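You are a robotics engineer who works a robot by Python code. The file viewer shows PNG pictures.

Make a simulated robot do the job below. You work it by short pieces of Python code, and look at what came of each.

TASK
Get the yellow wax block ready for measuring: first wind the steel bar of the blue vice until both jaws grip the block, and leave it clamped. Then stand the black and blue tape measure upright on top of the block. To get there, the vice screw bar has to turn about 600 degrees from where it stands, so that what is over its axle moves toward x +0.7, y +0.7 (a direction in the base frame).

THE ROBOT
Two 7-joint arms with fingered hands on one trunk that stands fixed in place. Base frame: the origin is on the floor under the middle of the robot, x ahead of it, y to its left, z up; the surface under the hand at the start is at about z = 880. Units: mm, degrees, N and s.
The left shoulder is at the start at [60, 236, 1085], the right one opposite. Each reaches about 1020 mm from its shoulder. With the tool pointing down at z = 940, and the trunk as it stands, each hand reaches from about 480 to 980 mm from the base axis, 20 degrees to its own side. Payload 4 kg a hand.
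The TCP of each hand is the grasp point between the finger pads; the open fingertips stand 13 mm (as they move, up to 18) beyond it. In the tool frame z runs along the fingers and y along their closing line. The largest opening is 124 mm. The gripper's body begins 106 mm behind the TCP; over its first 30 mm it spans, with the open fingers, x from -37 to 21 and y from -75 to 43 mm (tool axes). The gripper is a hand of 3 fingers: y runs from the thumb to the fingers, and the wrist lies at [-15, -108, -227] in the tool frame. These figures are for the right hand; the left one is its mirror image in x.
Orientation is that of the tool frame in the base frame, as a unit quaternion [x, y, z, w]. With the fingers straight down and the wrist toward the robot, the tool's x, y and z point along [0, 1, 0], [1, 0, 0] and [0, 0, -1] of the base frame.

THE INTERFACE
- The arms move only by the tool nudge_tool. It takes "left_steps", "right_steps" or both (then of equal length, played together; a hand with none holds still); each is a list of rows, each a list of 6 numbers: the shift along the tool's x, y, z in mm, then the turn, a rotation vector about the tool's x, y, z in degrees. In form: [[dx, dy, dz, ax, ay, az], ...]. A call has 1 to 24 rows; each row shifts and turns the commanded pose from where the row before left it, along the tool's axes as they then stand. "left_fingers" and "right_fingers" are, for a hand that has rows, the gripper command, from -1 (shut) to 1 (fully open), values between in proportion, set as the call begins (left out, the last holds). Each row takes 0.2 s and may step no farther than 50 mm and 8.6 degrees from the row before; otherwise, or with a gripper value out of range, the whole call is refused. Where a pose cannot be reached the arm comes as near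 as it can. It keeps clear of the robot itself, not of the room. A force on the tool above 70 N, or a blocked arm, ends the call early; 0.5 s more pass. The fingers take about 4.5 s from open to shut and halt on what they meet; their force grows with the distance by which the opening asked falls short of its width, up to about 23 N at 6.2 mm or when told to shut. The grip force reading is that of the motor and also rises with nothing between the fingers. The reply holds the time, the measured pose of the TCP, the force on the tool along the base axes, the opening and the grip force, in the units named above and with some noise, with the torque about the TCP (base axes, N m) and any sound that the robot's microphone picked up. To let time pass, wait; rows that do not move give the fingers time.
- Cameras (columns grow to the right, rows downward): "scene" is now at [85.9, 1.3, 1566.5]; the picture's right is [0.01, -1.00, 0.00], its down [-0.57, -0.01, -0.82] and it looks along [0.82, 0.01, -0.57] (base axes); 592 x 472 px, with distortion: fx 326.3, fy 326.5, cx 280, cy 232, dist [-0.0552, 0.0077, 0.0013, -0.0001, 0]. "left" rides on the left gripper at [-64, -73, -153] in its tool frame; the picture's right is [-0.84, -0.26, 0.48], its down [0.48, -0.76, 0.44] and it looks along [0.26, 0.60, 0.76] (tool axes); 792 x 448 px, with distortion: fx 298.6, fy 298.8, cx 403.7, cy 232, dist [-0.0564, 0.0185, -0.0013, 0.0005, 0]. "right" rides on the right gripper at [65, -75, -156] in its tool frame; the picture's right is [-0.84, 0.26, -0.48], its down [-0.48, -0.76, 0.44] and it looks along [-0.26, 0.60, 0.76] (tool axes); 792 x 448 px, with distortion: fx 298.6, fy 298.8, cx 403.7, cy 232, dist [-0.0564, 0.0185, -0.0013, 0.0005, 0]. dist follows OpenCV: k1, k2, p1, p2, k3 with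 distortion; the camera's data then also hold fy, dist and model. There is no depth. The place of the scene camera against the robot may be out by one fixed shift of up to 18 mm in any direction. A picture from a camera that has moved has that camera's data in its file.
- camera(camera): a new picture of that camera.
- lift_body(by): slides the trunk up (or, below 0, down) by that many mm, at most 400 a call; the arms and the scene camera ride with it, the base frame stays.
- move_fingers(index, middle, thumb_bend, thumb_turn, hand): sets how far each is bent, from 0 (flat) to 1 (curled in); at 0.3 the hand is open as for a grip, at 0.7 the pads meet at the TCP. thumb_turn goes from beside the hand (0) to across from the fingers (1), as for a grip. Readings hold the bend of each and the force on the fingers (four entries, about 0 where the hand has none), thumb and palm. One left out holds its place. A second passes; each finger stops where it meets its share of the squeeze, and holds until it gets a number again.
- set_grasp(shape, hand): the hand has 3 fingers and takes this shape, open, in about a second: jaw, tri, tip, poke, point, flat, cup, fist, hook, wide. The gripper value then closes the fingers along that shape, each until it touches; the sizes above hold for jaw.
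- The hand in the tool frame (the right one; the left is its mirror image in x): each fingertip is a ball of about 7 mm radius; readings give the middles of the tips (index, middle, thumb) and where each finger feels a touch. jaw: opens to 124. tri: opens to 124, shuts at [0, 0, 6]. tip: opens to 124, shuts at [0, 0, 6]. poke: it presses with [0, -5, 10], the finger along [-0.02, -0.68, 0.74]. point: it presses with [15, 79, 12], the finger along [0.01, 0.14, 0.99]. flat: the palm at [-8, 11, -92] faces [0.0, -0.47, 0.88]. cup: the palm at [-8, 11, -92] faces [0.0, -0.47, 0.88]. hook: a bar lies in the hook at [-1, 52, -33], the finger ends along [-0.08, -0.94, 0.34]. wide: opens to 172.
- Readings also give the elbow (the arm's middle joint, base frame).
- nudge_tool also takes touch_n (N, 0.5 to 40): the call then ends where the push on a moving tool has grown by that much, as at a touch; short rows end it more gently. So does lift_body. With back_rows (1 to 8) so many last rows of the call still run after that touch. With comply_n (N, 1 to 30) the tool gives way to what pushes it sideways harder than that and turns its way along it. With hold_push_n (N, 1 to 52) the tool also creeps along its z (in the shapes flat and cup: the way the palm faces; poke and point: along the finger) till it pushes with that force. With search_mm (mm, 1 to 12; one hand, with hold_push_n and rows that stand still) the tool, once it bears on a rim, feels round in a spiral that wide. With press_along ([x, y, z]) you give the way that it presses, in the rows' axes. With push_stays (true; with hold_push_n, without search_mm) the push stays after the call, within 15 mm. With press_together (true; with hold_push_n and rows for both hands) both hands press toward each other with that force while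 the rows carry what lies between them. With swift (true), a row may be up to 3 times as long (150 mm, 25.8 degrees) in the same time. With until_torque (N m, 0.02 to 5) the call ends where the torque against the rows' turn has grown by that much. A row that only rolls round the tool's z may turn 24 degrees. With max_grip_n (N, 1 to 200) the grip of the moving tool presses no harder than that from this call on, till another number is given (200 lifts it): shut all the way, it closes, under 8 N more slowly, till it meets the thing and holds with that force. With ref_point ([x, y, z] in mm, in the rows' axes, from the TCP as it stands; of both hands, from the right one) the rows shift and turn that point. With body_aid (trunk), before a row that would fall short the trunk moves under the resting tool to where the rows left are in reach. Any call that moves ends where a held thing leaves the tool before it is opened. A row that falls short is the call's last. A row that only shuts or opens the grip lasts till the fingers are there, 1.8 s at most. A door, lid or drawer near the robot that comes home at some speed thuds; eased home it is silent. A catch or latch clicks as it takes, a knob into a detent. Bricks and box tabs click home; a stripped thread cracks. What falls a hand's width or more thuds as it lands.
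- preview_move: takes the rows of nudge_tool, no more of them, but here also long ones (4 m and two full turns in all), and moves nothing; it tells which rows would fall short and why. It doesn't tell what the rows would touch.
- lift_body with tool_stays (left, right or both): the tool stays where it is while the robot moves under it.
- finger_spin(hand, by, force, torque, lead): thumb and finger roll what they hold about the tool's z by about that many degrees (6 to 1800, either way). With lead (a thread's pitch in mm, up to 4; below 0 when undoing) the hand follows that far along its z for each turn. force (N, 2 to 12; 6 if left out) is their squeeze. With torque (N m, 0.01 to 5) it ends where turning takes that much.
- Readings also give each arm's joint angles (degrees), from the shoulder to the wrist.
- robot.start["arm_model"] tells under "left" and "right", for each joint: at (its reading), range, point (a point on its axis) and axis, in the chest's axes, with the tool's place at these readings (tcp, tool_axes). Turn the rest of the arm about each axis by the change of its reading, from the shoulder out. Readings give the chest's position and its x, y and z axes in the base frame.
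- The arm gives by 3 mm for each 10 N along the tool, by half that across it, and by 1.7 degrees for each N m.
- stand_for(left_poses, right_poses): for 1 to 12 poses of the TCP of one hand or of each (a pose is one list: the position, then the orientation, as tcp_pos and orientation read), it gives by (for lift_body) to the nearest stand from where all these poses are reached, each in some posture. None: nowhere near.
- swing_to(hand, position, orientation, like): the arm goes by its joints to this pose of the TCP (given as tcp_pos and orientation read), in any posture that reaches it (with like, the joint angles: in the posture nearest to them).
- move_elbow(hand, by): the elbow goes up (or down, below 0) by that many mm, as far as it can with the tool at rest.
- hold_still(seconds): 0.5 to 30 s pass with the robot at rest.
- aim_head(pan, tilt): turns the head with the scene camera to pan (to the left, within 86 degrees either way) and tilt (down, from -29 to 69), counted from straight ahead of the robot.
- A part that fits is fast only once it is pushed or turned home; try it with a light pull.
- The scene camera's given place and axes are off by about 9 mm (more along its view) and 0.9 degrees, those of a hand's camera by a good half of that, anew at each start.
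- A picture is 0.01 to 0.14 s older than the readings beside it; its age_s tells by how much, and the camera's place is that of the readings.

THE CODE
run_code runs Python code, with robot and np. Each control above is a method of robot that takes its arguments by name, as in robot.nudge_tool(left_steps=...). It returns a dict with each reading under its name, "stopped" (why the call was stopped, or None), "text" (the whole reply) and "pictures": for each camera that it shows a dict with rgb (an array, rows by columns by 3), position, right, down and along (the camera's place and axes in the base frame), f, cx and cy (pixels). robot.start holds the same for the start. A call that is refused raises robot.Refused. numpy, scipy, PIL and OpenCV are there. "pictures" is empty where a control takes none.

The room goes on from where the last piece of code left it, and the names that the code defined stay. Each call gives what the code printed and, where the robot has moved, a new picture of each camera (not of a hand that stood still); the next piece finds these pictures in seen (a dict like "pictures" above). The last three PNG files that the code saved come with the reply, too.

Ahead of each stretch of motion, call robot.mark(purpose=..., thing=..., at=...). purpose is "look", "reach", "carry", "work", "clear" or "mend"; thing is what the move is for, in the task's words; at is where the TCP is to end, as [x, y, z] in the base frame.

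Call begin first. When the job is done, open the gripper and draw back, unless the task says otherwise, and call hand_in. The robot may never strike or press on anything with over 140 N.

Request:
begin()

```text
The code runs in /workdir/runs/start0.
t: 0.0
left_tcp_pos: [656.7, 323.6, 1226.9]
left_orientation: [0.707, 0.707, -0.001, -0.001]
left_contact_force: [0.3, 0.3, 0.3]
left_moment: [0.02, -0.02, 0.04]
left_finger_gap: 123.6
left_gripper_force: 0.1
left_shape: jaw
left_bend: [0.3, 0.3, 0.3, 0.98]
left_finger forces: [0.0, 0.0, 0.0, 0.0, 0.0, 0.0]
left_fingertips: [[-8.4, 69.1, 5.6], [8.4, 68.6, 5.5], [-0.5, -69.2, 2.2]]
left_joint angles: [-3.3, 10.9, 0.4, 85.3, -24.6, 48.6, 7.4]
left_elbow: [174.8, 357.4, 1447.8]
right_tcp_pos: [565.1, -195.3, 1182.2]
right_orientation: [0.707, 0.707, 0.0, -0.001]
right_contact_force: [-0.6, -0.2, 0.3]
right_moment: [0.02, -0.05, 0.01]
right_finger_gap: 123.7
right_gripper_force: 0.0
right_shape: jaw
right_bend: [0.3, 0.3, 0.3, 0.98]
right_finger forces: [0.0, 0.0, 0.0, 0.0, 0.2, 0.0]
right_fingertips: [[8.2, 69.2, 5.0], [-9.3, 68.9, 4.9], [0.3, -68.8, 2.3]]
right_joint angles: [-12.3, 2.8, 6.8, 108.8, -41.6, 43.9, 36.6]
right_elbow: [115.3, -352.2, 1462.5]
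trunk travel left (down, up): [-448.0, 142.0]
chest position: [1.1, -0.4, 1084.8]
chest axes: [[1.0, 0.0, -0.0016], [0.0, 1.0, -0.0002], [0.0016, 0.0002, 1.0]]
head pan, tilt: [0.5, 34.8]
at 0 s; pictures: scene, right, left
```

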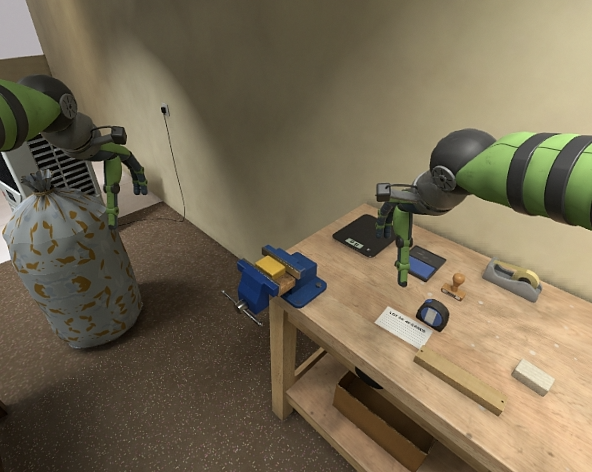

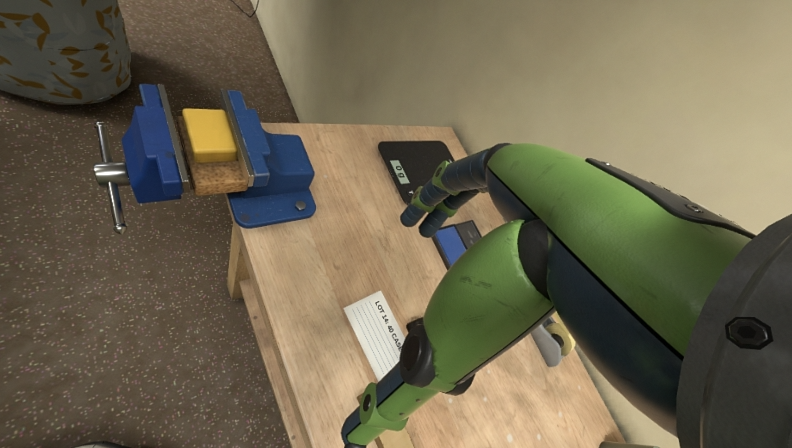

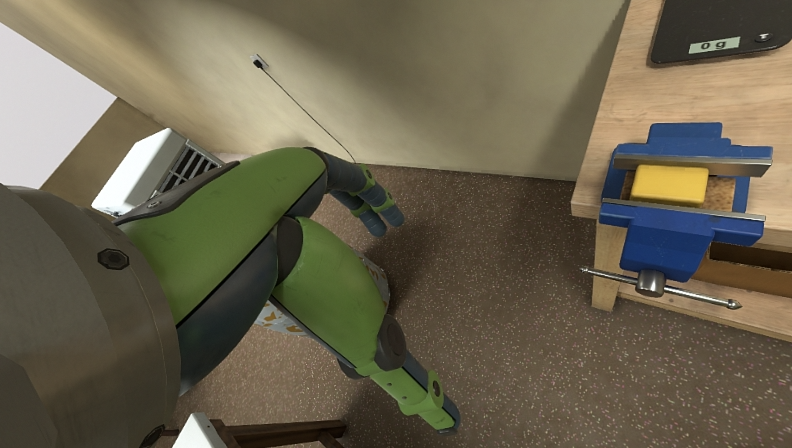

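```python
import cv2, json
from PIL import Image
print(robot.start.keys())
P0 = robot.start['pictures']
for k,v in P0.items():
    print(k, {a:(b if a!='rgb' else b.shape) for a,b in v.items()})
print(json.dumps(robot.start['arm_model'], default=lambda o: np.array(o).tolist()))
def crop(pic, box, s, name):
    im = Image.fromarray(pic['rgb'].astype(np.uint8)).crop(box)
    im = im.resize((im.width*s, im.height*s), Image.BICUBIC); im.save(name)
crop(P0['scene'], (200,220,360,350), 7, 'a.png')
crop(P0['right'], (70,60,330,250), 5, 'b.png')
crop(P0['left'], (560,100,792,330), 5, 'c.png')
```

```text
dict_keys(['stopped', 'text', 't', 'left_tcp_pos', 'left_orientation', 'left_contact_force', 'left_moment', 'left_finger_gap', 'left_gripper_force', 'left_shape', 'left_bend', 'left_finger forces', 'left_fingertips', 'left_joint angles', 'left_elbow', 'right_tcp_pos', 'right_orientation', 'right_contact_force', 'right_moment', 'right_finger_gap', 'right_gripper_force', 'right_shape', 'right_bend', 'right_finger forces', 'right_fingertips', 'right_joint angles', 'right_elbow', 'trunk travel left (down, up)', 'chest position', 'chest axes', 'head pan, tilt', 'pictures', 'arm_model'])
scene {'position': array([8.5900e+01, 1.3000e+00, 1.5665e+03]), 'right': array([ 9.2e-03, -1.0e+00,  2.0e-04]), 'down': array([-0.5726, -0.0054, -0.8198]), 'along': array([ 0.8198,  0.0074, -0.5726]), 'f': 326.3, 'cx': 280.0, 'cy': 232.0, 'fy': 326.5, 'dist': array([-0.0552,  0.0077,  0.0013, -0.0001,  0.    ]), 'model': 'radial', 'age_s': 0.034, 'rgb': (472, 592, 3)}
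right {'position': array([ 491.6, -130. , 1337.2]), 'right': array([ 0.2569, -0.8365,  0.484 ]), 'down': array([-0.7605, -0.4841, -0.4328]), 'along': array([ 0.5964, -0.2569, -0.7605]), 'f': 298.6, 'cx': 403.7, 'cy': 232.0, 'fy': 298.8, 'dist': array([-0.0564,  0.0185, -0.0013,  0.0005,  0.    ]), 'model': 'radial', 'age_s': 0.043, 'rgb': (448, 792, 3)}
left {'position': array([ 582.6,  259.2, 1379.2]), 'right': array([-0.2576, -0.8369, -0.4829]), 'down': array([-0.7594,  0.4844, -0.4343]), 'along': array([ 0.5975,  0.2548, -0.7603]), 'f': 298.6, 'cx': 403.7, 'cy': 232.0, 'fy': 298.8, 'dist': array([-0.0564,  0.0185, -0.0013,  0.0005,  0.    ]), 'model': 'radial', 'age_s': 0.02, 'rgb': (448, 792, 3)}
{"left": {"at": [-3.32, 10.91, 0.37, 85.28, -24.64, 48.64, 7.44], "range": [[-129.0, 129.0], [-84.0, 118.0], [-147.0, 147.0], [2.0, 147.0], [-164.0, 164.0], [-115.0, 115.0], [-172.0, 172.0]], "point": [[58.5, 176.4, -161.2], [58.3, 235.4, 0.4], [80.7, 274.3, 110.9], [171.3, 360.2, 362.7], [293.4, 361.8, 390.3], [544.0, 337.3, 370.7], [586.3, 337.3, 314.8]], "axis": [[-0.0015, 0.3427, 0.9394], [0.0585, 0.9379, -0.3421], [-0.1874, -0.3262, -0.9265], [0.0649, 0.9371, -0.3431], [-0.9923, 0.0971, 0.0776], [0.1032, 0.9916, 0.0784], [-0.6036, -0.0002, 0.7973]], "slides": [false, false, false, false, false, false, false], "tcp": [652.1, 322.3, 144.2], "tool_axes": [[-0.0001, 1.0, 0.0002], [1.0, 0.0001, 0.0022], [0.0022, 0.0002, -1.0]]}, "right": {"at": [-12.26, 2.79, 6.83, 108.8, -41.57, 43.89, 36.62], "range": [[-129.0, 129.0], [-84.0, 118.0], [-147.0, 147.0], [2.0, 147.0], [-164.0, 164.0], [-115.0, 115.0], [-172.0, 172.0]], "point": [[58.5, -176.7, -161.3], [58.3, -235.8, 0.3], [63.8, -275.5, 112.7], [113.7, -355.5, 377.5], [231.8, -314.6, 384.9], [453.7, -210.1, 324.6], [495.9, -210.1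, 268.8]], "axis": [[0.0015, 0.3431, -0.9393], [-0.2128, 0.9179, 0.3349], [0.0461, -0.333, 0.9418], [-0.3274, 0.8857, 0.3291], [0.8786, 0.4136, -0.2389], [-0.4757, 0.8026, -0.3599], [0.6035, 0.0001, -0.7974]], "slides": [false, false, false, false, false, false, false], "tcp": [561.7, -195.0, 98.1], "tool_axes": [[0.0, 1.0, 0.0001], [1.0, 0.0, 0.0021], [0.0021, 0.0002, -1.0]]}}
at 0 s; pictures: a.png, b.png, c.png
```

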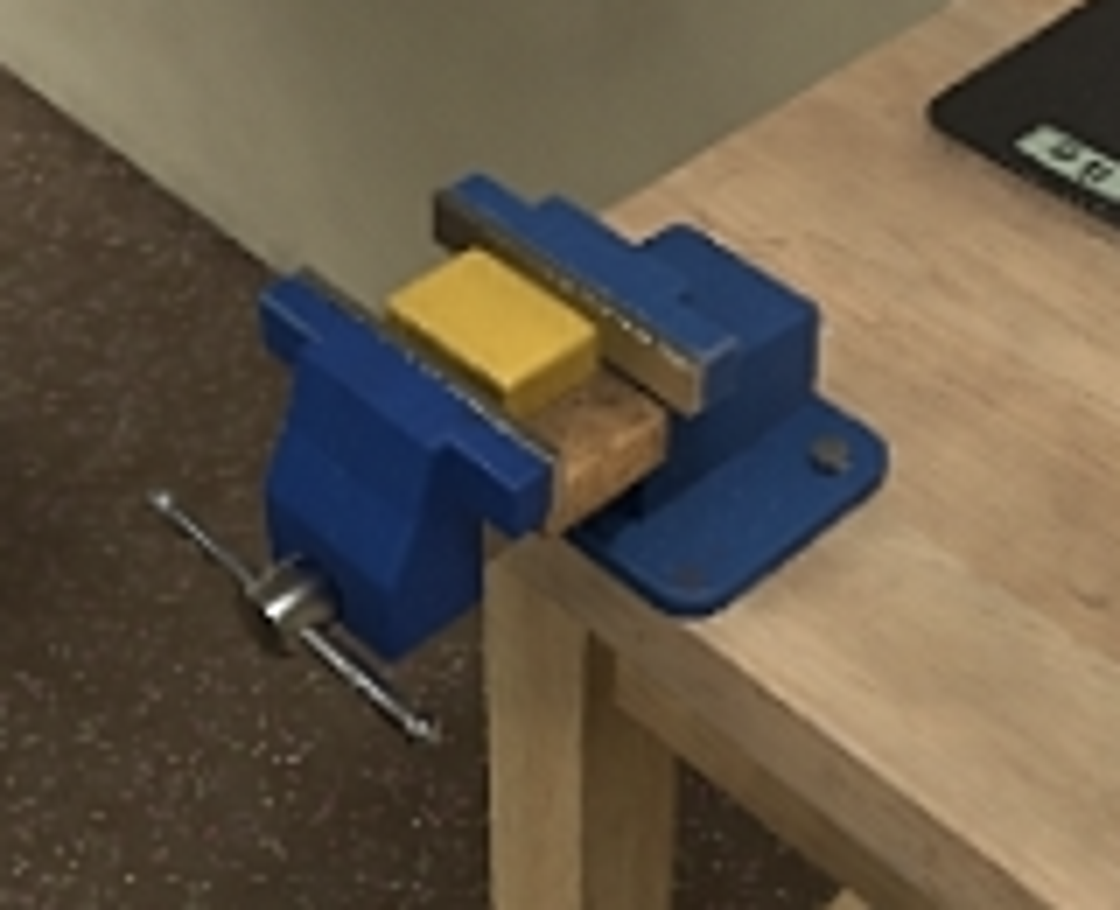

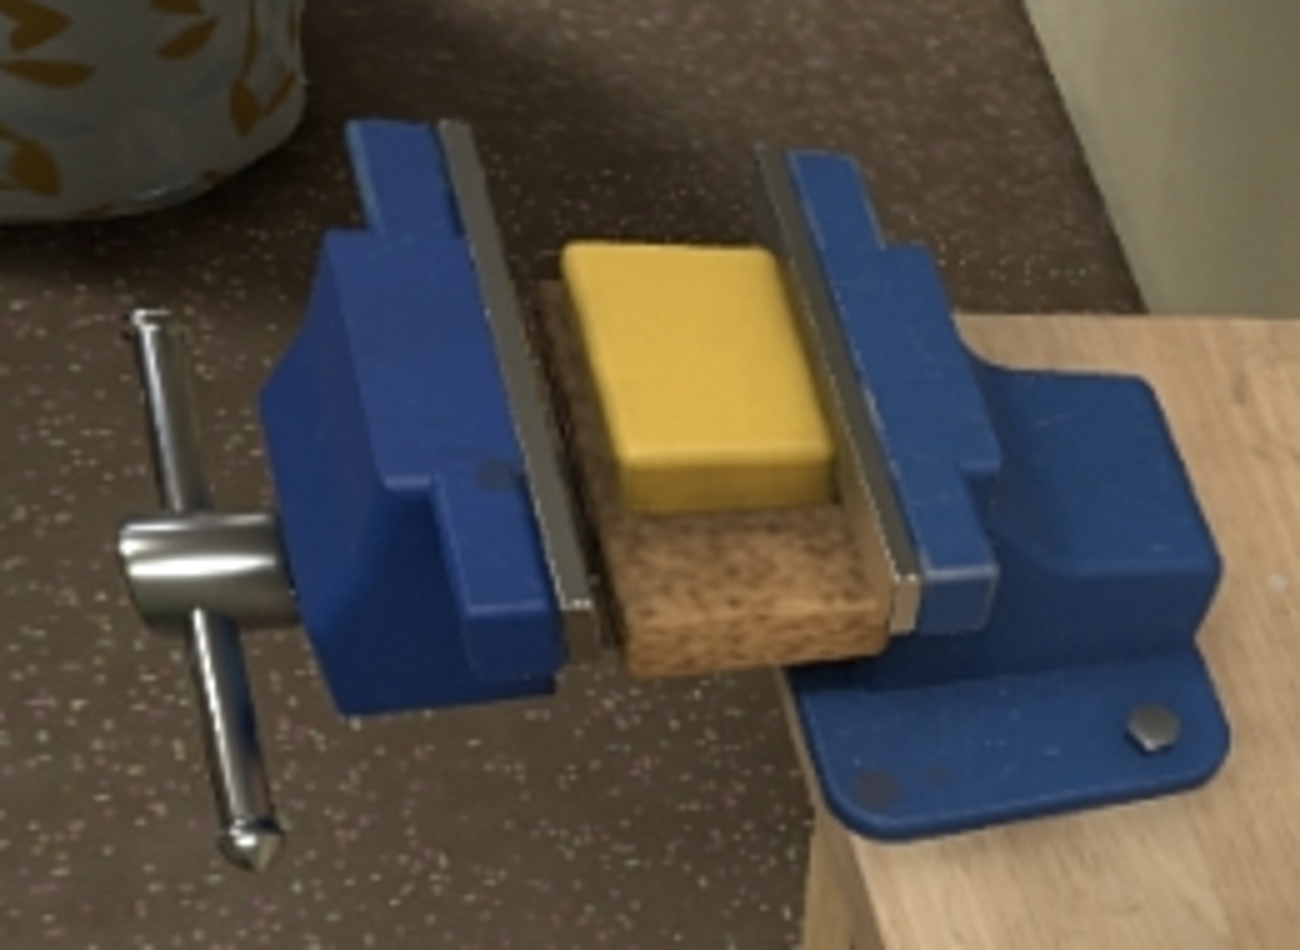

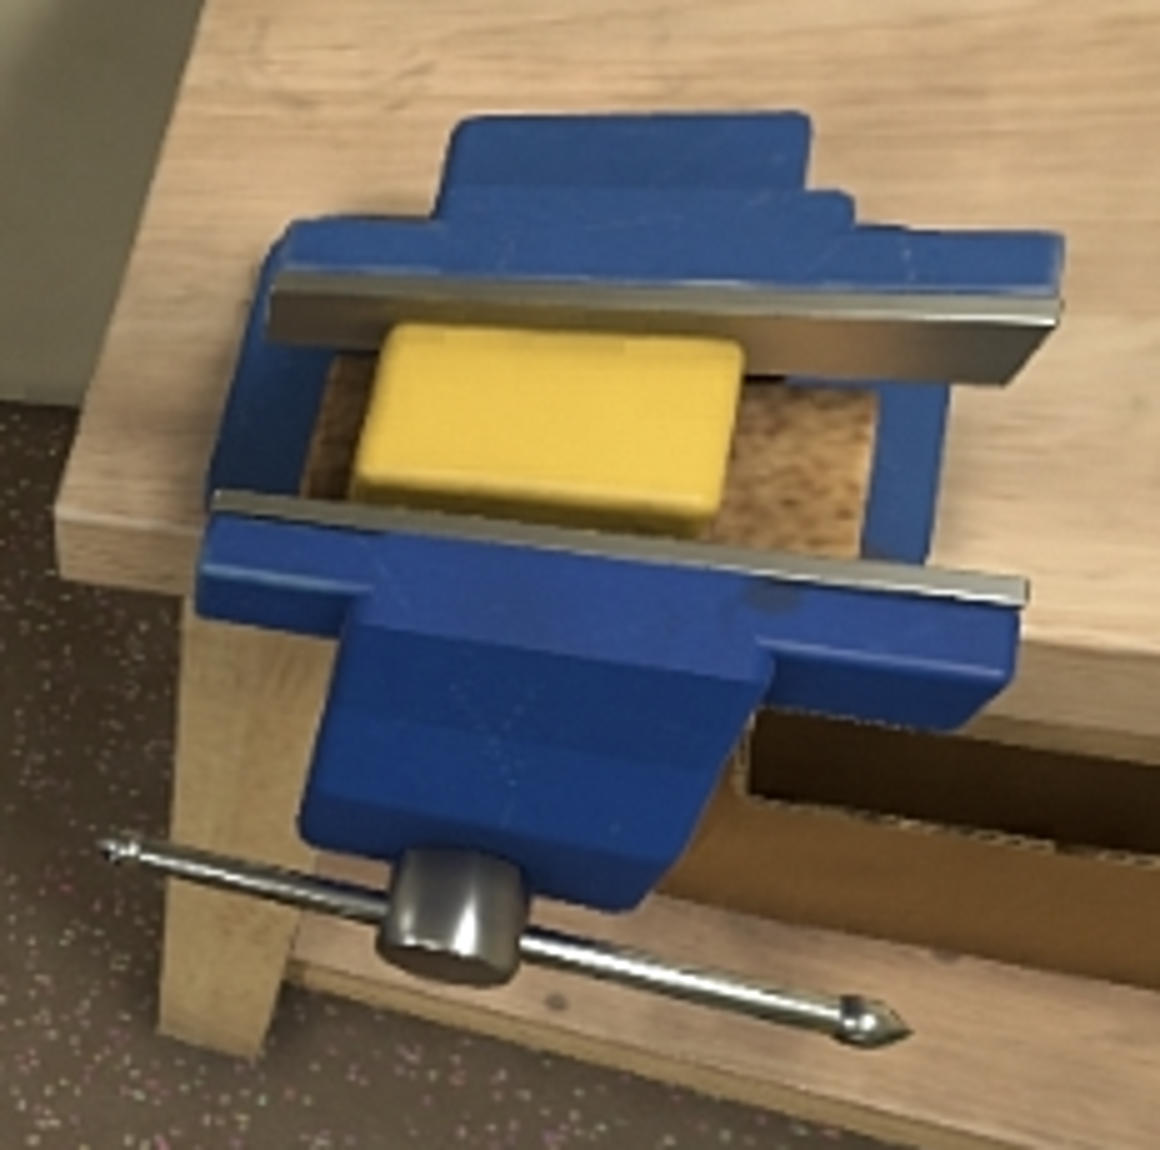

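```python
from scipy.spatial.transform import Rotation as Rot
np.set_printoptions(precision=3, suppress=True, linewidth=150)
def Kof(p): return np.array([[p['f'],0,p['cx']],[0,p.get('fy',p['f']),p['cy']],[0,0,1.]])
def Rof(p): return np.array([p['right'],p['down'],p['along']]).T
def ray(p,uv):
    x = cv2.undistortPointsIter(np.array([[uv]],float),Kof(p),np.array(p['dist'],float),None,None,(3,100,1e-9))[0,0]
    d = Rof(p)@np.array([x[0],x[1],1.]); return np.array(p['position'],float), d/np.linalg.norm(d)
def proj(p,X):
    X=np.atleast_2d(np.array(X,float)); Xc=(X-p['position'])@Rof(p)
    return cv2.projectPoints(Xc,np.zeros(3),np.zeros(3),Kof(p),np.array(p['dist'],float))[0][:,0]
def tri(obs):
    A=np.zeros((3,3));b=np.zeros(3);rs=[ray(p,uv) for p,uv in obs]
    for o,d in rs:
        M=np.eye(3)-np.outer(d,d);A+=M;b+=M@o
    X=np.linalg.solve(A,b)
    return X,[float(np.linalg.norm(np.cross(X-o,d)).round(1)) for o,d in rs]
def onz(p,uv,z):
    o,d=ray(p,uv); return o+d*(z-o[2])/d[2]
S=lambda x,y:(P0['scene'],(200+x/7-.5,220+y/7-.5))
Rr=lambda x,y:(P0['right'],(70+x/5-.5,60+y/5-.5))
L=lambda x,y:(P0['left'],(560+x/5-.5,100+y/5-.5))
feat={
'bar_far':[S(160,502),Rr(147,321),L(118,851)],
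'bar_near':[S(424,730),Rr(251,842),L(868,1022)],
'blk_front_far':[S(386,302),Rr(563,245),L(355,480)],
'blk_front_near':[S(508,388),Rr(620,462),L(720,505)],
'blk_back_near':[S(597,325),Rr(833,450),L(743,342)],
'blk_back_far':[S(475,248),Rr(772,250),L(391,324)],
'mj_in_far':[S(304,268),Rr(467,122),L(217,492)],
'mj_in_near':[S(563,455),Rr(591,603),L(1027,580)],
'fj_in_far':[S(435,195),Rr(757,148),L(273,290)],
'fj_in_near':[S(695,370),Rr(896,577),L(1057,320)],
}
X={}
for k,o in feat.items():
    X[k],e=tri(o); print(k,X[k],e,tri(o[1:]))
crop(P0['scene'], (370,250,530,370), 8, 'a.png')
```

```text
bar_far [723.078 173.503 919.708] [8.1, 4.3, 5.1] (array([723.166, 178.555, 916.767]), [1.5, 1.5])
bar_near [616.066  63.587 914.941] [8.3, 5.6, 5.0] (array([615.537,  68.274, 912.472]), [2.8, 2.8])
blk_front_far [762.64   85.746 986.22 ] [10.3, 4.5, 6.5] (array([762.451,  91.262, 982.534]), [0.1, 0.1])
blk_front_near [714.969  36.535 986.107] [9.7, 5.7, 5.4] (array([714.509,  41.798, 983.28 ]), [1.7, 1.7])
blk_back_near [749.639   3.806 985.27 ] [10.8, 5.0, 6.4] (array([749.087,   9.096, 981.598]), [0.1, 0.1])
blk_back_far [797.605  52.193 985.214] [10.0, 4.4, 6.1] (array([797.215,  57.315, 982.244]), [0.3, 0.3])
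mj_in_far [771.73  116.584 997.101] [8.6, 3.6, 5.5] (array([771.624, 121.409, 994.413]), [0.2, 0.2])
mj_in_near [673.2    15.164 992.619] [9.2, 4.9, 5.3] (array([672.679,  20.135, 989.787]), [1.0, 1.0])
fj_in_far [818.036  69.799 995.531] [10.8, 4.6, 6.8] (array([817.721,  75.377, 992.188]), [0.6, 0.6])
fj_in_near [720.081 -31.84  990.628] [10.9, 5.8, 5.9] (array([719.323, -25.913, 988.576]), [0.2, 0.2])
at 0 s; pictures: a.png
```

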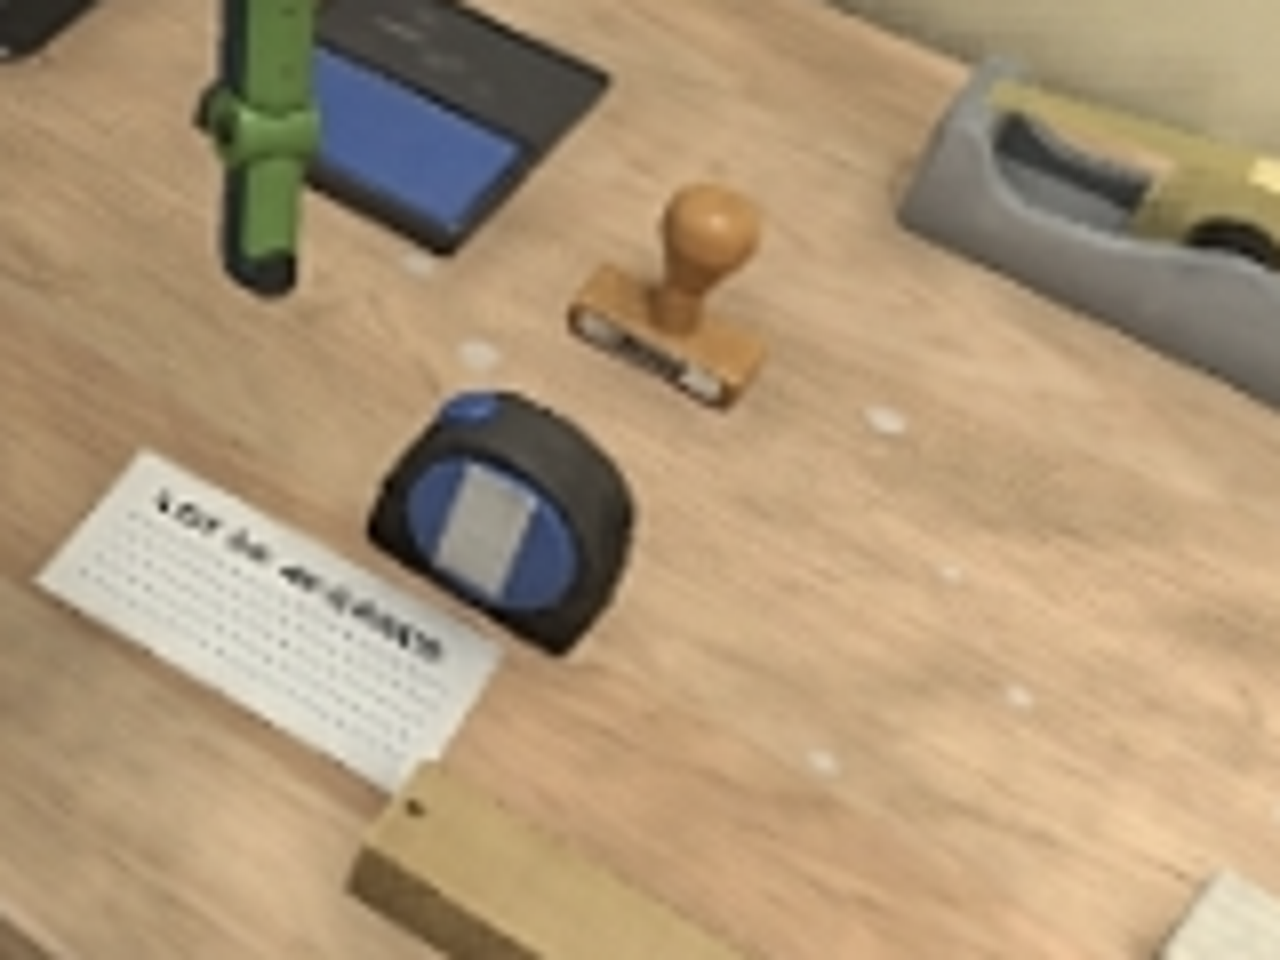

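```python
ang=np.radians(45.7)
u=np.array([np.cos(ang),np.sin(ang),0]); a=np.array([np.sin(ang),-np.cos(ang),0]); zz=np.array([0,0,1.])
C=np.array([669.4,123.0,914.6])
def loc(Xp): d=np.array(Xp)-C; return np.array([d@u,d@a,d@zz])
def W(uu,aa,z): return C+uu*u+aa*a+z*zz
f2={
'mj_top_front_far':[Rr(328,235),L(355,622)],
'mj_top_front_near':[Rr(386,485),L(760,682)],
'mj_knee_far':[Rr(262,398),L(325,722)],
'mj_knee_near':[Rr(310,615),L(703,775)],
'mj_bot_near':[Rr(342,713),L(640,910)],
'hub_end_top':[Rr(119,540),L(455,945)],
'table_corner':[S(487,548),L(55,510)],
'cork_back_near':[Rr(885,598),L(878,393)],
'anvil_back_far':[Rr(1148,378),L(458,118)],
'anvil_back_near':[Rr(1222,568),L(808,113)],
}
for k,o in {**{k:v[1:] for k,v in feat.items()},**f2}.items():
    x,e=tri(o); print(k,loc(x),e)
def overlay(pic,box,s,name,pts=(),lines=()):
    im=np.array(Image.fromarray(pic['rgb'].astype(np.uint8)).crop(box).resize(((box[2]-box[0])*s,(box[3]-box[1])*s),Image.BICUBIC))
    f=lambda Xp: (proj(pic,Xp)-np.array(box[:2])+.5)*s
    for p in pts:
        q=f(p)[0]; cv2.circle(im,(int(q[0]),int(q[1])),4,(255,0,0),-1)
    for l in lines:
        cv2.polylines(im,[f(l).astype(np.int32)],False,(0,255,0),1)
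    Image.fromarray(im).save(name)
circ=[W(58*np.sin(t),0,58*np.cos(t)) for t in np.linspace(0,2*np.pi,60)]
hub=[[W(13*np.sin(t),aa,13*np.cos(t)) for t in np.linspace(0,2*np.pi,60)] for aa in (-12,22)]
overlay(P0['right'],(70,60,330,250),5,'b.png',[C],[circ]+hub)
overlay(P0['left'],(560,100,792,330),5,'c.png',[C],[circ]+hub)
```

```text
bar_far [77.311 -0.321  2.167] [1.5, 1.5]
bar_near [-76.786  -0.328  -2.128] [2.8, 2.8]
blk_front_far [42.274 88.762 67.934] [0.1, 0.1]
blk_front_near [-26.611  88.997  68.68 ] [1.7, 1.7]
blk_back_near [-25.865 136.584  66.998] [0.1, 0.1]
blk_back_far [ 42.258 137.351  67.644] [0.3, 0.3]
mj_in_far [70.256 74.272 79.813] [0.2, 0.2]
mj_in_near [-71.33   74.189  75.187] [1.0, 1.0]
fj_in_far [ 69.506 139.412  77.588] [0.6, 0.6]
fj_in_near [-71.709 139.733  73.976] [0.2, 0.2]
mj_top_front_far [35.211 42.775 77.429] [1.5, 1.5]
mj_top_front_near [-35.871  42.506  76.009] [1.5, 1.5]
mj_knee_far [32.292 27.925 32.936] [10.1, 10.1]
mj_knee_near [-38.962  28.082  40.989] [9.2, 9.2]
mj_bot_near [-37.343  20.327 -14.282] [2.0, 2.0]
hub_end_top [ -0.598 -10.473  15.327] [2.8, 2.8]
table_corner [ 172.37   277.974 -294.363] [0.3, 0.3]
cork_back_near [-54.91  144.04   39.058] [0.1, 0.1]
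anvil_back_far [ 37.966 254.759  15.782] [1.4, 1.4]
anvil_back_near [-39.876 255.169  13.236] [0.9, 0.9]
at 0 s; pictures: b.png, c.png
```

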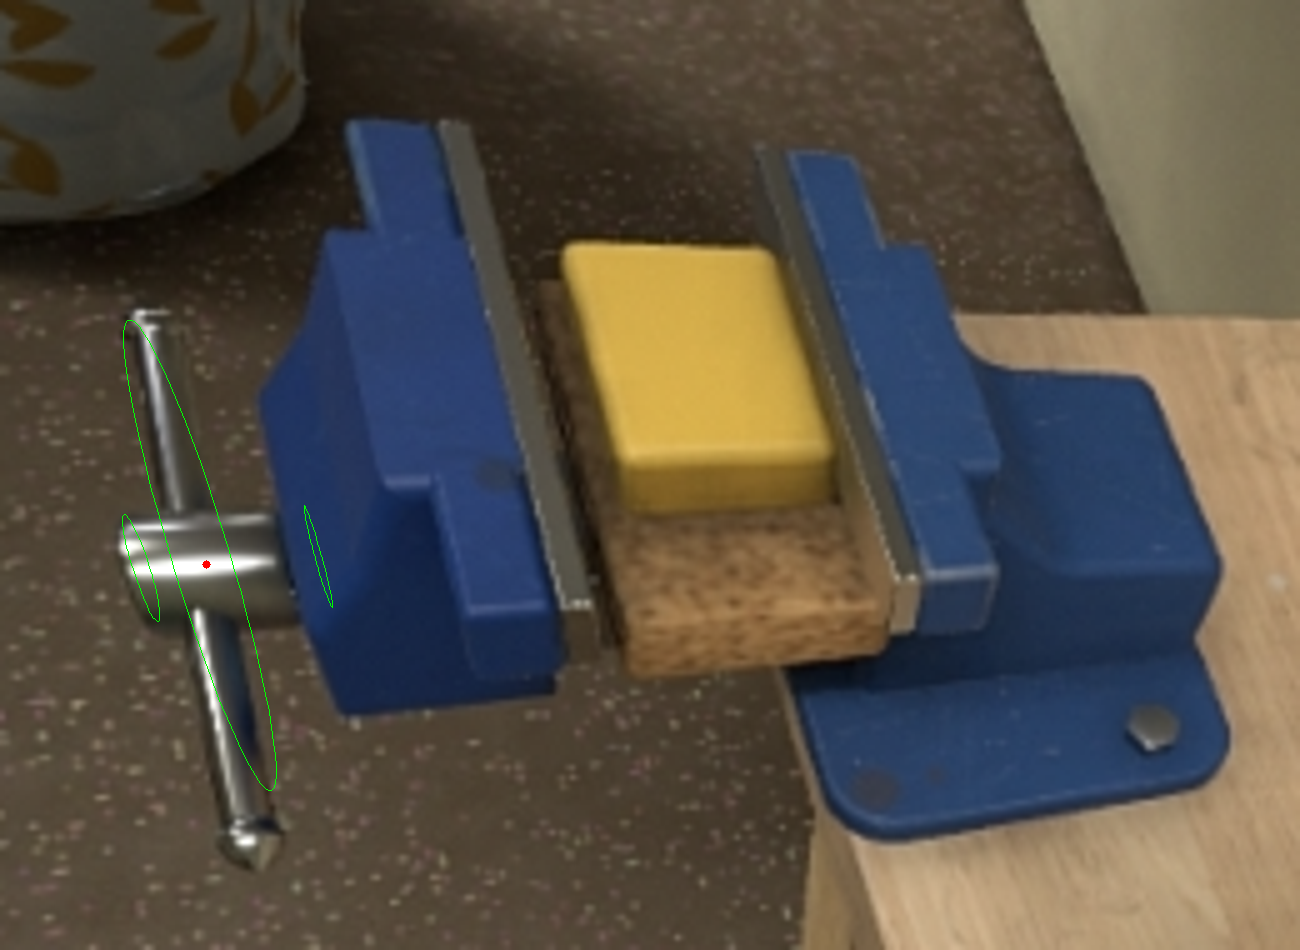

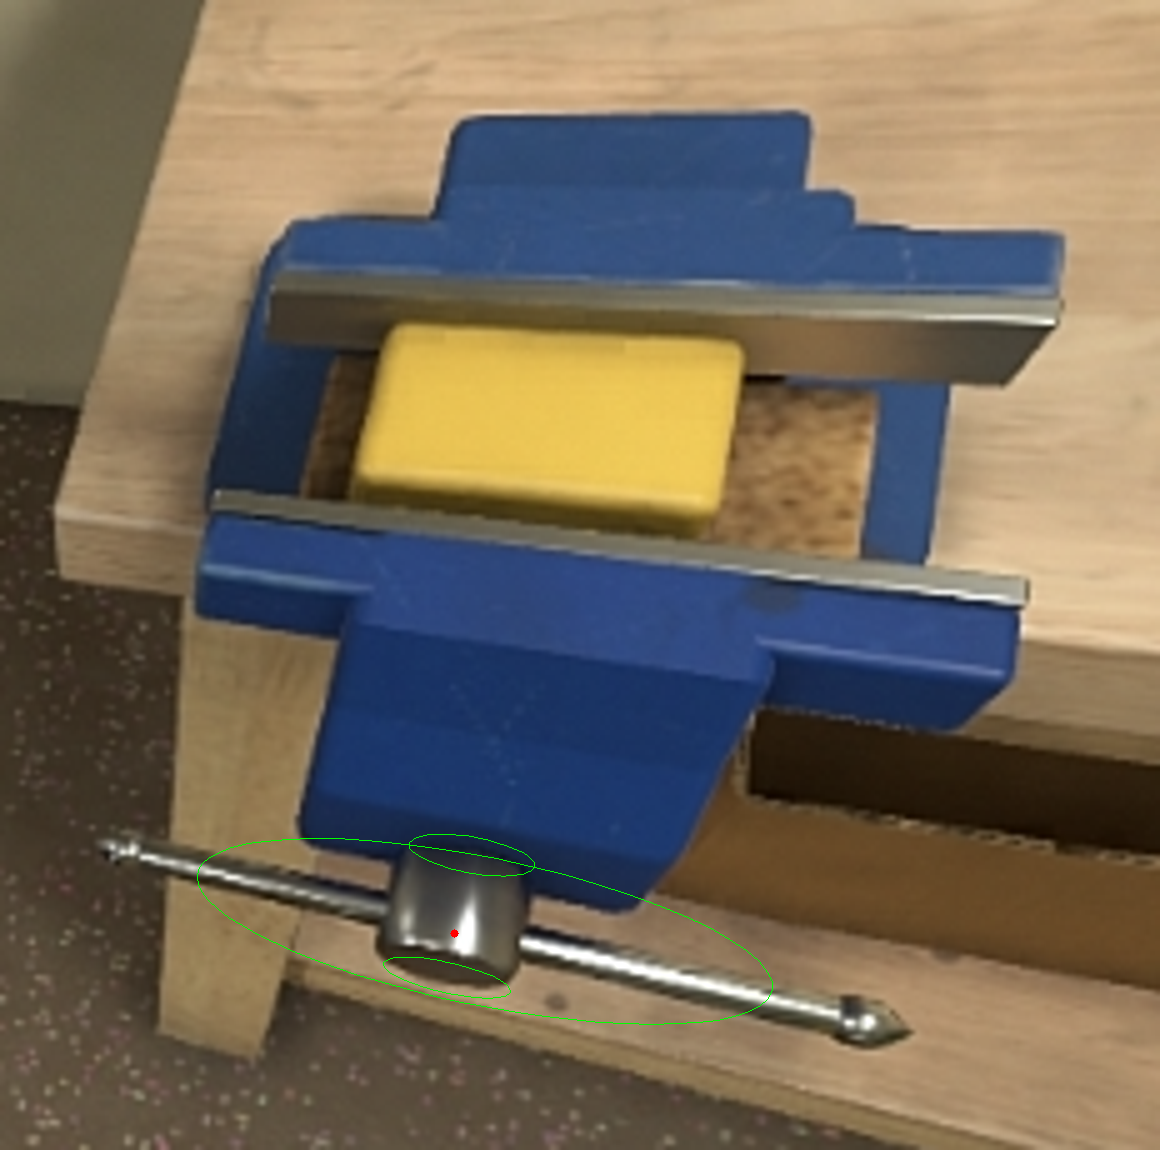

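```python
from scipy.spatial.transform import Slerp
st=robot.start
cmd={h:(np.array(st[h+'_tcp_pos'],float),Rot.from_quat(st[h+'_orientation'])) for h in('left','right')}
def rows_from(p0,R0,poses):
    rows=[]
    for p,R in poses:
        rows.append([*map(float,R0.inv().apply(p-p0)),*map(float,np.degrees((R0.inv()*R).as_rotvec()))]); p0,R0=p,R
    return rows
def Rcrank(psi,beta):
    psi=np.radians(psi); y=u*np.cos(psi)-zz*np.sin(psi)
    R=Rot.from_matrix(np.array([np.cross(y,a),y,a]).T)
    return R*Rot.from_rotvec([np.radians(beta),0,0])
tipL=np.array([-15,78,5.])
def crank_pose(phi,aa,R,r=55):
    t=np.radians(phi); return W(r*np.sin(t),aa,r*np.cos(t))-R.apply(tipL),R
for psi in (-30,0,30,60):
    R=Rcrank(psi,22); print(psi,R.inv().apply(a), 'wrist',crank_pose(0,12,R,0)[0]+R.apply([15,-108,-227]))
    poses=[crank_pose(-112,-45,R),crank_pose(-112,12,R)]+[crank_pose(-112+k*30,12+k,R) for k in range(1,13)]
    r=robot.preview_move(left_steps=rows_from(*cmd['left'],poses)); print(r['text'])
```

```text
-30 [-0.     0.375  0.927] wrist [432.904 271.229 845.846]
every row is in reach
left fingertips at the last pose, as now bent (base frame): [[645.0, 69.0, 885.0], [651.0, 75.0, 870.0], [532.0, 31.0, 814.0]]
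0 [0.    0.375 0.927] wrist [414.423 252.29  884.6  ]
every row is in reach
left fingertips at the last pose, as now bent (base frame): [[642.0, 65.0, 888.0], [642.0, 65.0, 871.0], [514.0, 13.0, 879.0]]
30 [0.    0.375 0.927] wrist [411.952 249.758 931.393]
every row is in reach
left fingertips at the last pose, as now bent (base frame): [[640.0, 64.0, 893.0], [634.0, 58.0, 878.0], [522.0, 20.0, 949.0]]
60 [0.    0.375 0.927] wrist [426.152 264.309 973.686]
every row is in reach
left fingertips at the last pose, as now bent (base frame): [[640.0, 64.0, 898.0], [630.0, 53.0, 890.0], [552.0, 52.0, 1004.0]]
at 0 s; pictures: scene
```

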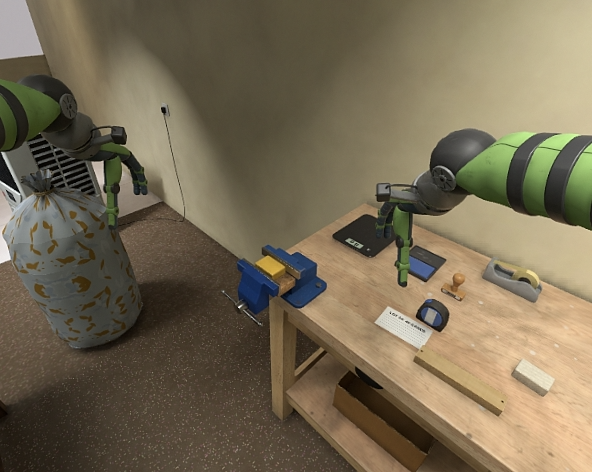

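```python
AM=st['arm_model']
chest_p=np.array(st['chest position']); chest_R=np.array(st['chest axes']).T
def fk(h,q):
    m=AM[h]; R=np.eye(3); t=np.zeros(3); pts=[]
    for i in range(7):
        p=np.array(m['point'][i]); ax=np.array(m['axis'][i]); pts.append(chest_p+chest_R@(R@p+t))
        Ri=Rot.from_rotvec(ax/np.linalg.norm(ax)*np.radians(q[i]-m['at'][i])).as_matrix()
        t=t+R@(p-Ri@p); R=R@Ri
    return chest_p+chest_R@(R@np.array(m['tcp'])+t), Rot.from_matrix(chest_R@R@np.array(m['tool_axes']).T), pts
def ik(h,q,p,R):
    q=np.array(q,float)
    for _ in range(30):
        p0,R0,_p=fk(h,q); e=np.r_[p-p0,200*(R*R0.inv()).as_rotvec()]
        if np.linalg.norm(e)<.05: break
        J=np.zeros((6,7))
        for i in range(7):
            d=q.copy(); d[i]+=.01; p1,R1,_p=fk(h,d); J[:,i]=np.r_[p1-p0,200*(R1*R0.inv()).as_rotvec()]/.01
        q+=J.T@np.linalg.solve(J@J.T+.01*np.eye(6),e)
    return q
def interp(A,B,n,ease=True):
    s=np.arange(1,n+1)/n
    if ease: s=.5*s+.5*(3*s**2-2*s**3)
    sl=Slerp([0,1],Rot.concatenate([A[1],B[1]]))
    return [(A[0]+(B[0]-A[0])*t,sl(min(t,1))) for t in s]
for psi in (-45,-30,0,30,60):
    R=Rcrank(psi,22); q=np.array(st['left_joint angles'])
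    for p,Rx in interp(cmd['left'],crank_pose(-112,-45,R),16): q=ik('left',q,p,Rx)
    Q=[]
    for k in range(21):
        q=ik('left',q,*crank_pose(-112+30*k,12+k*.7,R)); Q.append(q)
    Q=np.array(Q); print(psi,'turn',np.degrees((R*cmd['left'][1].inv()).magnitude()).round(),Q.min(0).round(),Q.max(0).round(),fk('left',q)[2][3].round())
```

```text
-45 turn 76.0 [  40.   59.   22.  107.  111.   64. -171.] [  43.   74.   29.  126.  122.   74. -154.] [ 355.  504. 1087.]
-30 turn 79.0 [  42.   60.   26.  111.  116.   60. -163.] [  46.   75.   34.  129.  128.   71. -146.] [ 342.  517. 1080.]
0 turn 92.0 [  38.   54.   26.  118.  127.   57. -138.] [  44.   70.   35.  135.  141.   72. -122.] [ 345.  512. 1116.]
30 turn 111.0 [  31.   45.   24.  123.  135.   51. -105.] [ 39.  62.  32. 139. 150.  68. -90.] [ 349.  493. 1179.]
60 turn 133.0 [ 27.  37.  21. 123. 131.  42. -67.] [ 36.  54.  29. 139. 149.  58. -49.] [ 339.  479. 1232.]
at 0 s; pictures: none, as the robot has not moved
```

```python
RC=Rcrank(15,22)
pre=crank_pose(-112,-40,RC)
robot.mark(purpose='reach',thing='steel bar of the blue vice',at=pre[0].round().tolist())
r=robot.set_grasp(shape='point',hand='left'); print(r['text'])
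```

```text
t: 1.6
left_tcp_pos: [656.8, 323.8, 1226.9]
left_orientation: [0.707, 0.707, -0.001, -0.001]
left_contact_force: [0.3, 0.2, 0.4]
left_moment: [0.0, -0.01, -0.04]
left_finger_gap: 0.1
left_gripper_force: 0.1
left_shape: point
left_bend: [0.24, 0.97, 1.0, 0.85]
left_finger forces: [0.0, 0.0, 0.1, 0.0, 0.0, 0.0]
left_fingertips: [[-15.1, 78.9, 4.4], [9.5, -13.0, -64.5], [-23.3, 51.8, -31.4]]
left_joint angles: [-3.3, 11.0, 0.4, 85.2, -24.6, 48.7, 7.4]
left_elbow: [174.8, 357.4, 1447.8]
right_tcp_pos: [565.2, -195.1, 1182.4]
right_orientation: [0.707, 0.707, 0.0, -0.001]
right_contact_force: [-1.0, 0.9, 0.3]
right_moment: [-0.02, -0.06, -0.01]
right_finger_gap: 123.7
right_gripper_force: 0.1
right_shape: jaw
right_bend: [0.3, 0.3, 0.3, 0.98]
right_finger forces: [0.0, 0.0, 0.0, 0.1, 0.0, 0.0]
right_fingertips: [[8.2, 69.2, 5.0], [-9.3, 68.9, 4.9], [0.3, -68.8, 2.3]]
right_joint angles: [-12.3, 2.8, 6.9, 108.7, -41.5, 44.0, 36.6]
right_elbow: [115.3, -352.2, 1462.5]
trunk travel left (down, up): [-448.0, 142.0]
chest position: [1.0, -0.4, 1084.8]
chest axes: [[1.0, 0.0, -0.0016], [0.0, 1.0, -0.0002], [0.0016, 0.0002, 1.0]]
head pan, tilt: [0.5, 34.8]
at 2 s; pictures: scene, left
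```

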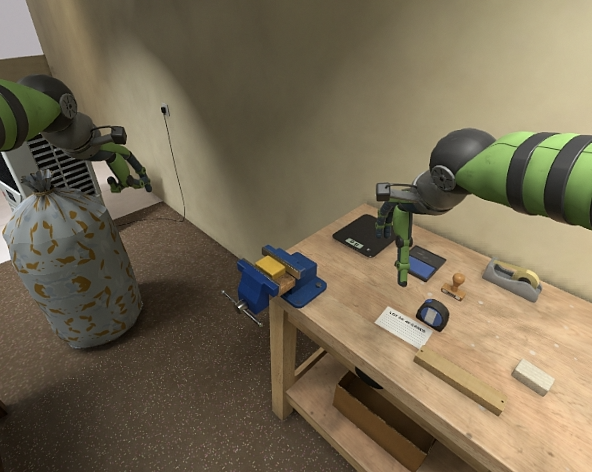

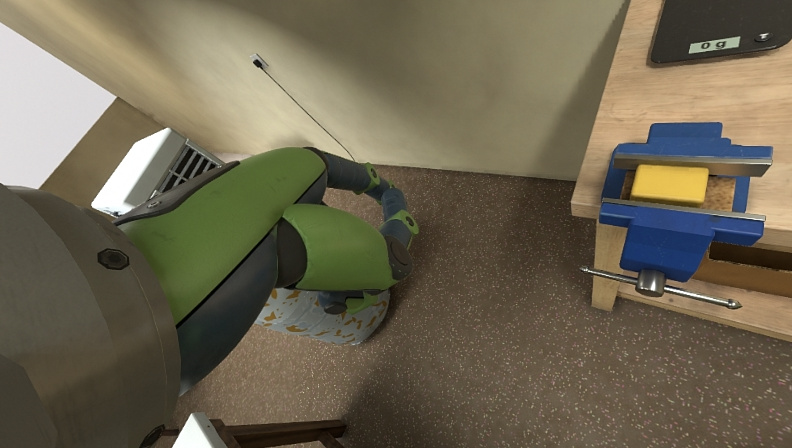

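```python
tipL=np.array([-15.1,78.9,4.4])
def go(h,poses,**kw):
    rows=rows_from(*cmd[h],poses)
    r=robot.nudge_tool(**{h+'_steps':rows},**kw)
    if r['stopped']: cmd[h]=(np.array(r[h+'_tcp_pos'],float),Rot.from_quat(r[h+'_orientation']))
    else: cmd[h]=poses[-1]
    return r
def show(r,h):
    print('t',r['t'],'stopped',r['stopped'])
    for l in r['text'].splitlines():
        if not l.startswith(('right_' if h=='left' else 'left_','chest axes','head','t:','trunk')): print(l)
    R=Rot.from_quat(r[h+'_orientation']); p=np.array(r[h+'_tcp_pos'])
    print('err',p-cmd[h][0],np.degrees((R*cmd[h][1].inv()).as_rotvec()))
def tipof(r,h='left',i=0): return np.array(r[h+'_tcp_pos'])+Rot.from_quat(r[h+'_orientation']).apply(r[h+'_fingertips'][i])
pre=crank_pose(-112,-35,RC)
A=(cmd['left'][0]+cmd['left'][1].apply(tipL),cmd['left'][1]); B=(pre[0]+RC.apply(tipL),RC)
poses=[(p-R.apply(tipL),R) for p,R in interp(A,B,18)]
rows=np.array(rows_from(*cmd['left'],poses)); print(np.linalg.norm(rows[:,:3],axis=1).max(),np.linalg.norm(rows[:,3:],axis=1).max())
pv=robot.preview_move(left_steps=rows.tolist()); print(pv['text'])
if 'every row is in reach' in pv['text']:
    r=go('left',poses); show(r,'left'); print(loc(tipof(r)))
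```

```text
29.935408238119084 7.011660543411984
every row is in reach
left fingertips at the last pose, as now bent (base frame): [[608.0, 110.0, 895.0], [493.0, 133.0, 885.0], [570.0, 133.0, 904.0]]
t 6.9 stopped None
left_tcp_pos: [532.5, 79.9, 898.1]
left_orientation: [0.296, 0.606, -0.474, 0.567]
left_contact_force: [0.2, -0.8, 0.0]
left_moment: [0.0, -0.02, 0.0]
left_finger_gap: 117.9
left_gripper_force: 0.0
left_shape: point
left_bend: [0.25, 1.0, 1.0, 0.89]
left_finger forces: [0.0, 0.0, 0.1, 0.1, 0.1, 0.1]
left_fingertips: [[-13.9, 78.8, 3.9], [9.9, -10.6, -71.6], [-19.7, 50.2, -30.7]]
left_joint angles: [35.9, 59.7, 19.6, 139.4, 135.7, 75.5, -118.5]
left_elbow: [361.7, 482.9, 1173.5]
left joints allow a turn about the tool's z of: [80.0, -210.0]
chest position: [1.1, -0.3, 1084.5]
err [-1.193 -2.31   0.182] [ 0.338  0.054 -0.301]
[-53.857 -34.384 -21.506]
at 7 s; pictures: scene, left
```

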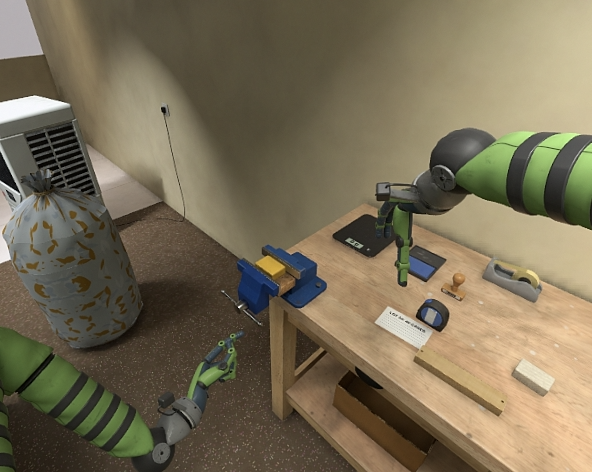

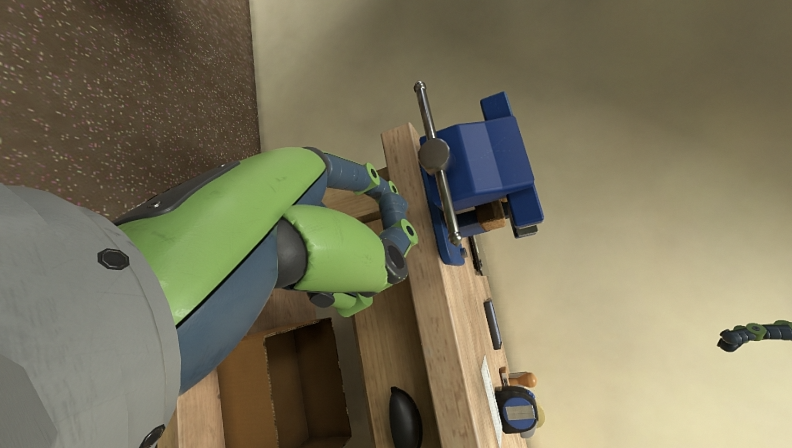

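```python
def snap(c): return robot.camera(camera=c)['pictures'][c]
P1={c:snap(c) for c in ('left','right','scene')}
r1=r
tp=tipof(r)
ends=[W(77,0,2),W(-77,0,-2),C,tp,tipof(r,i=2)]
hub=[[W(14*np.sin(t),aa,14*np.cos(t)) for t in np.linspace(0,2*np.pi,60)] for aa in (-10,)]
overlay(P1['left'],(350,60,570,280),5,'a.png',ends,[circ]+hub)
overlay(P1['right'],(0,80,260,330),5,'b.png',ends,hub)
overlay(P1['scene'],(180,230,340,390),7,'c.png',ends,hub)
print(P1['left']['position'],loc(P1['left']['position']))
```

```text
[416.7 202.2 963.6] [-119.807 -236.17    49.   ]
at 7 s; pictures: a.png, b.png, c.png
```

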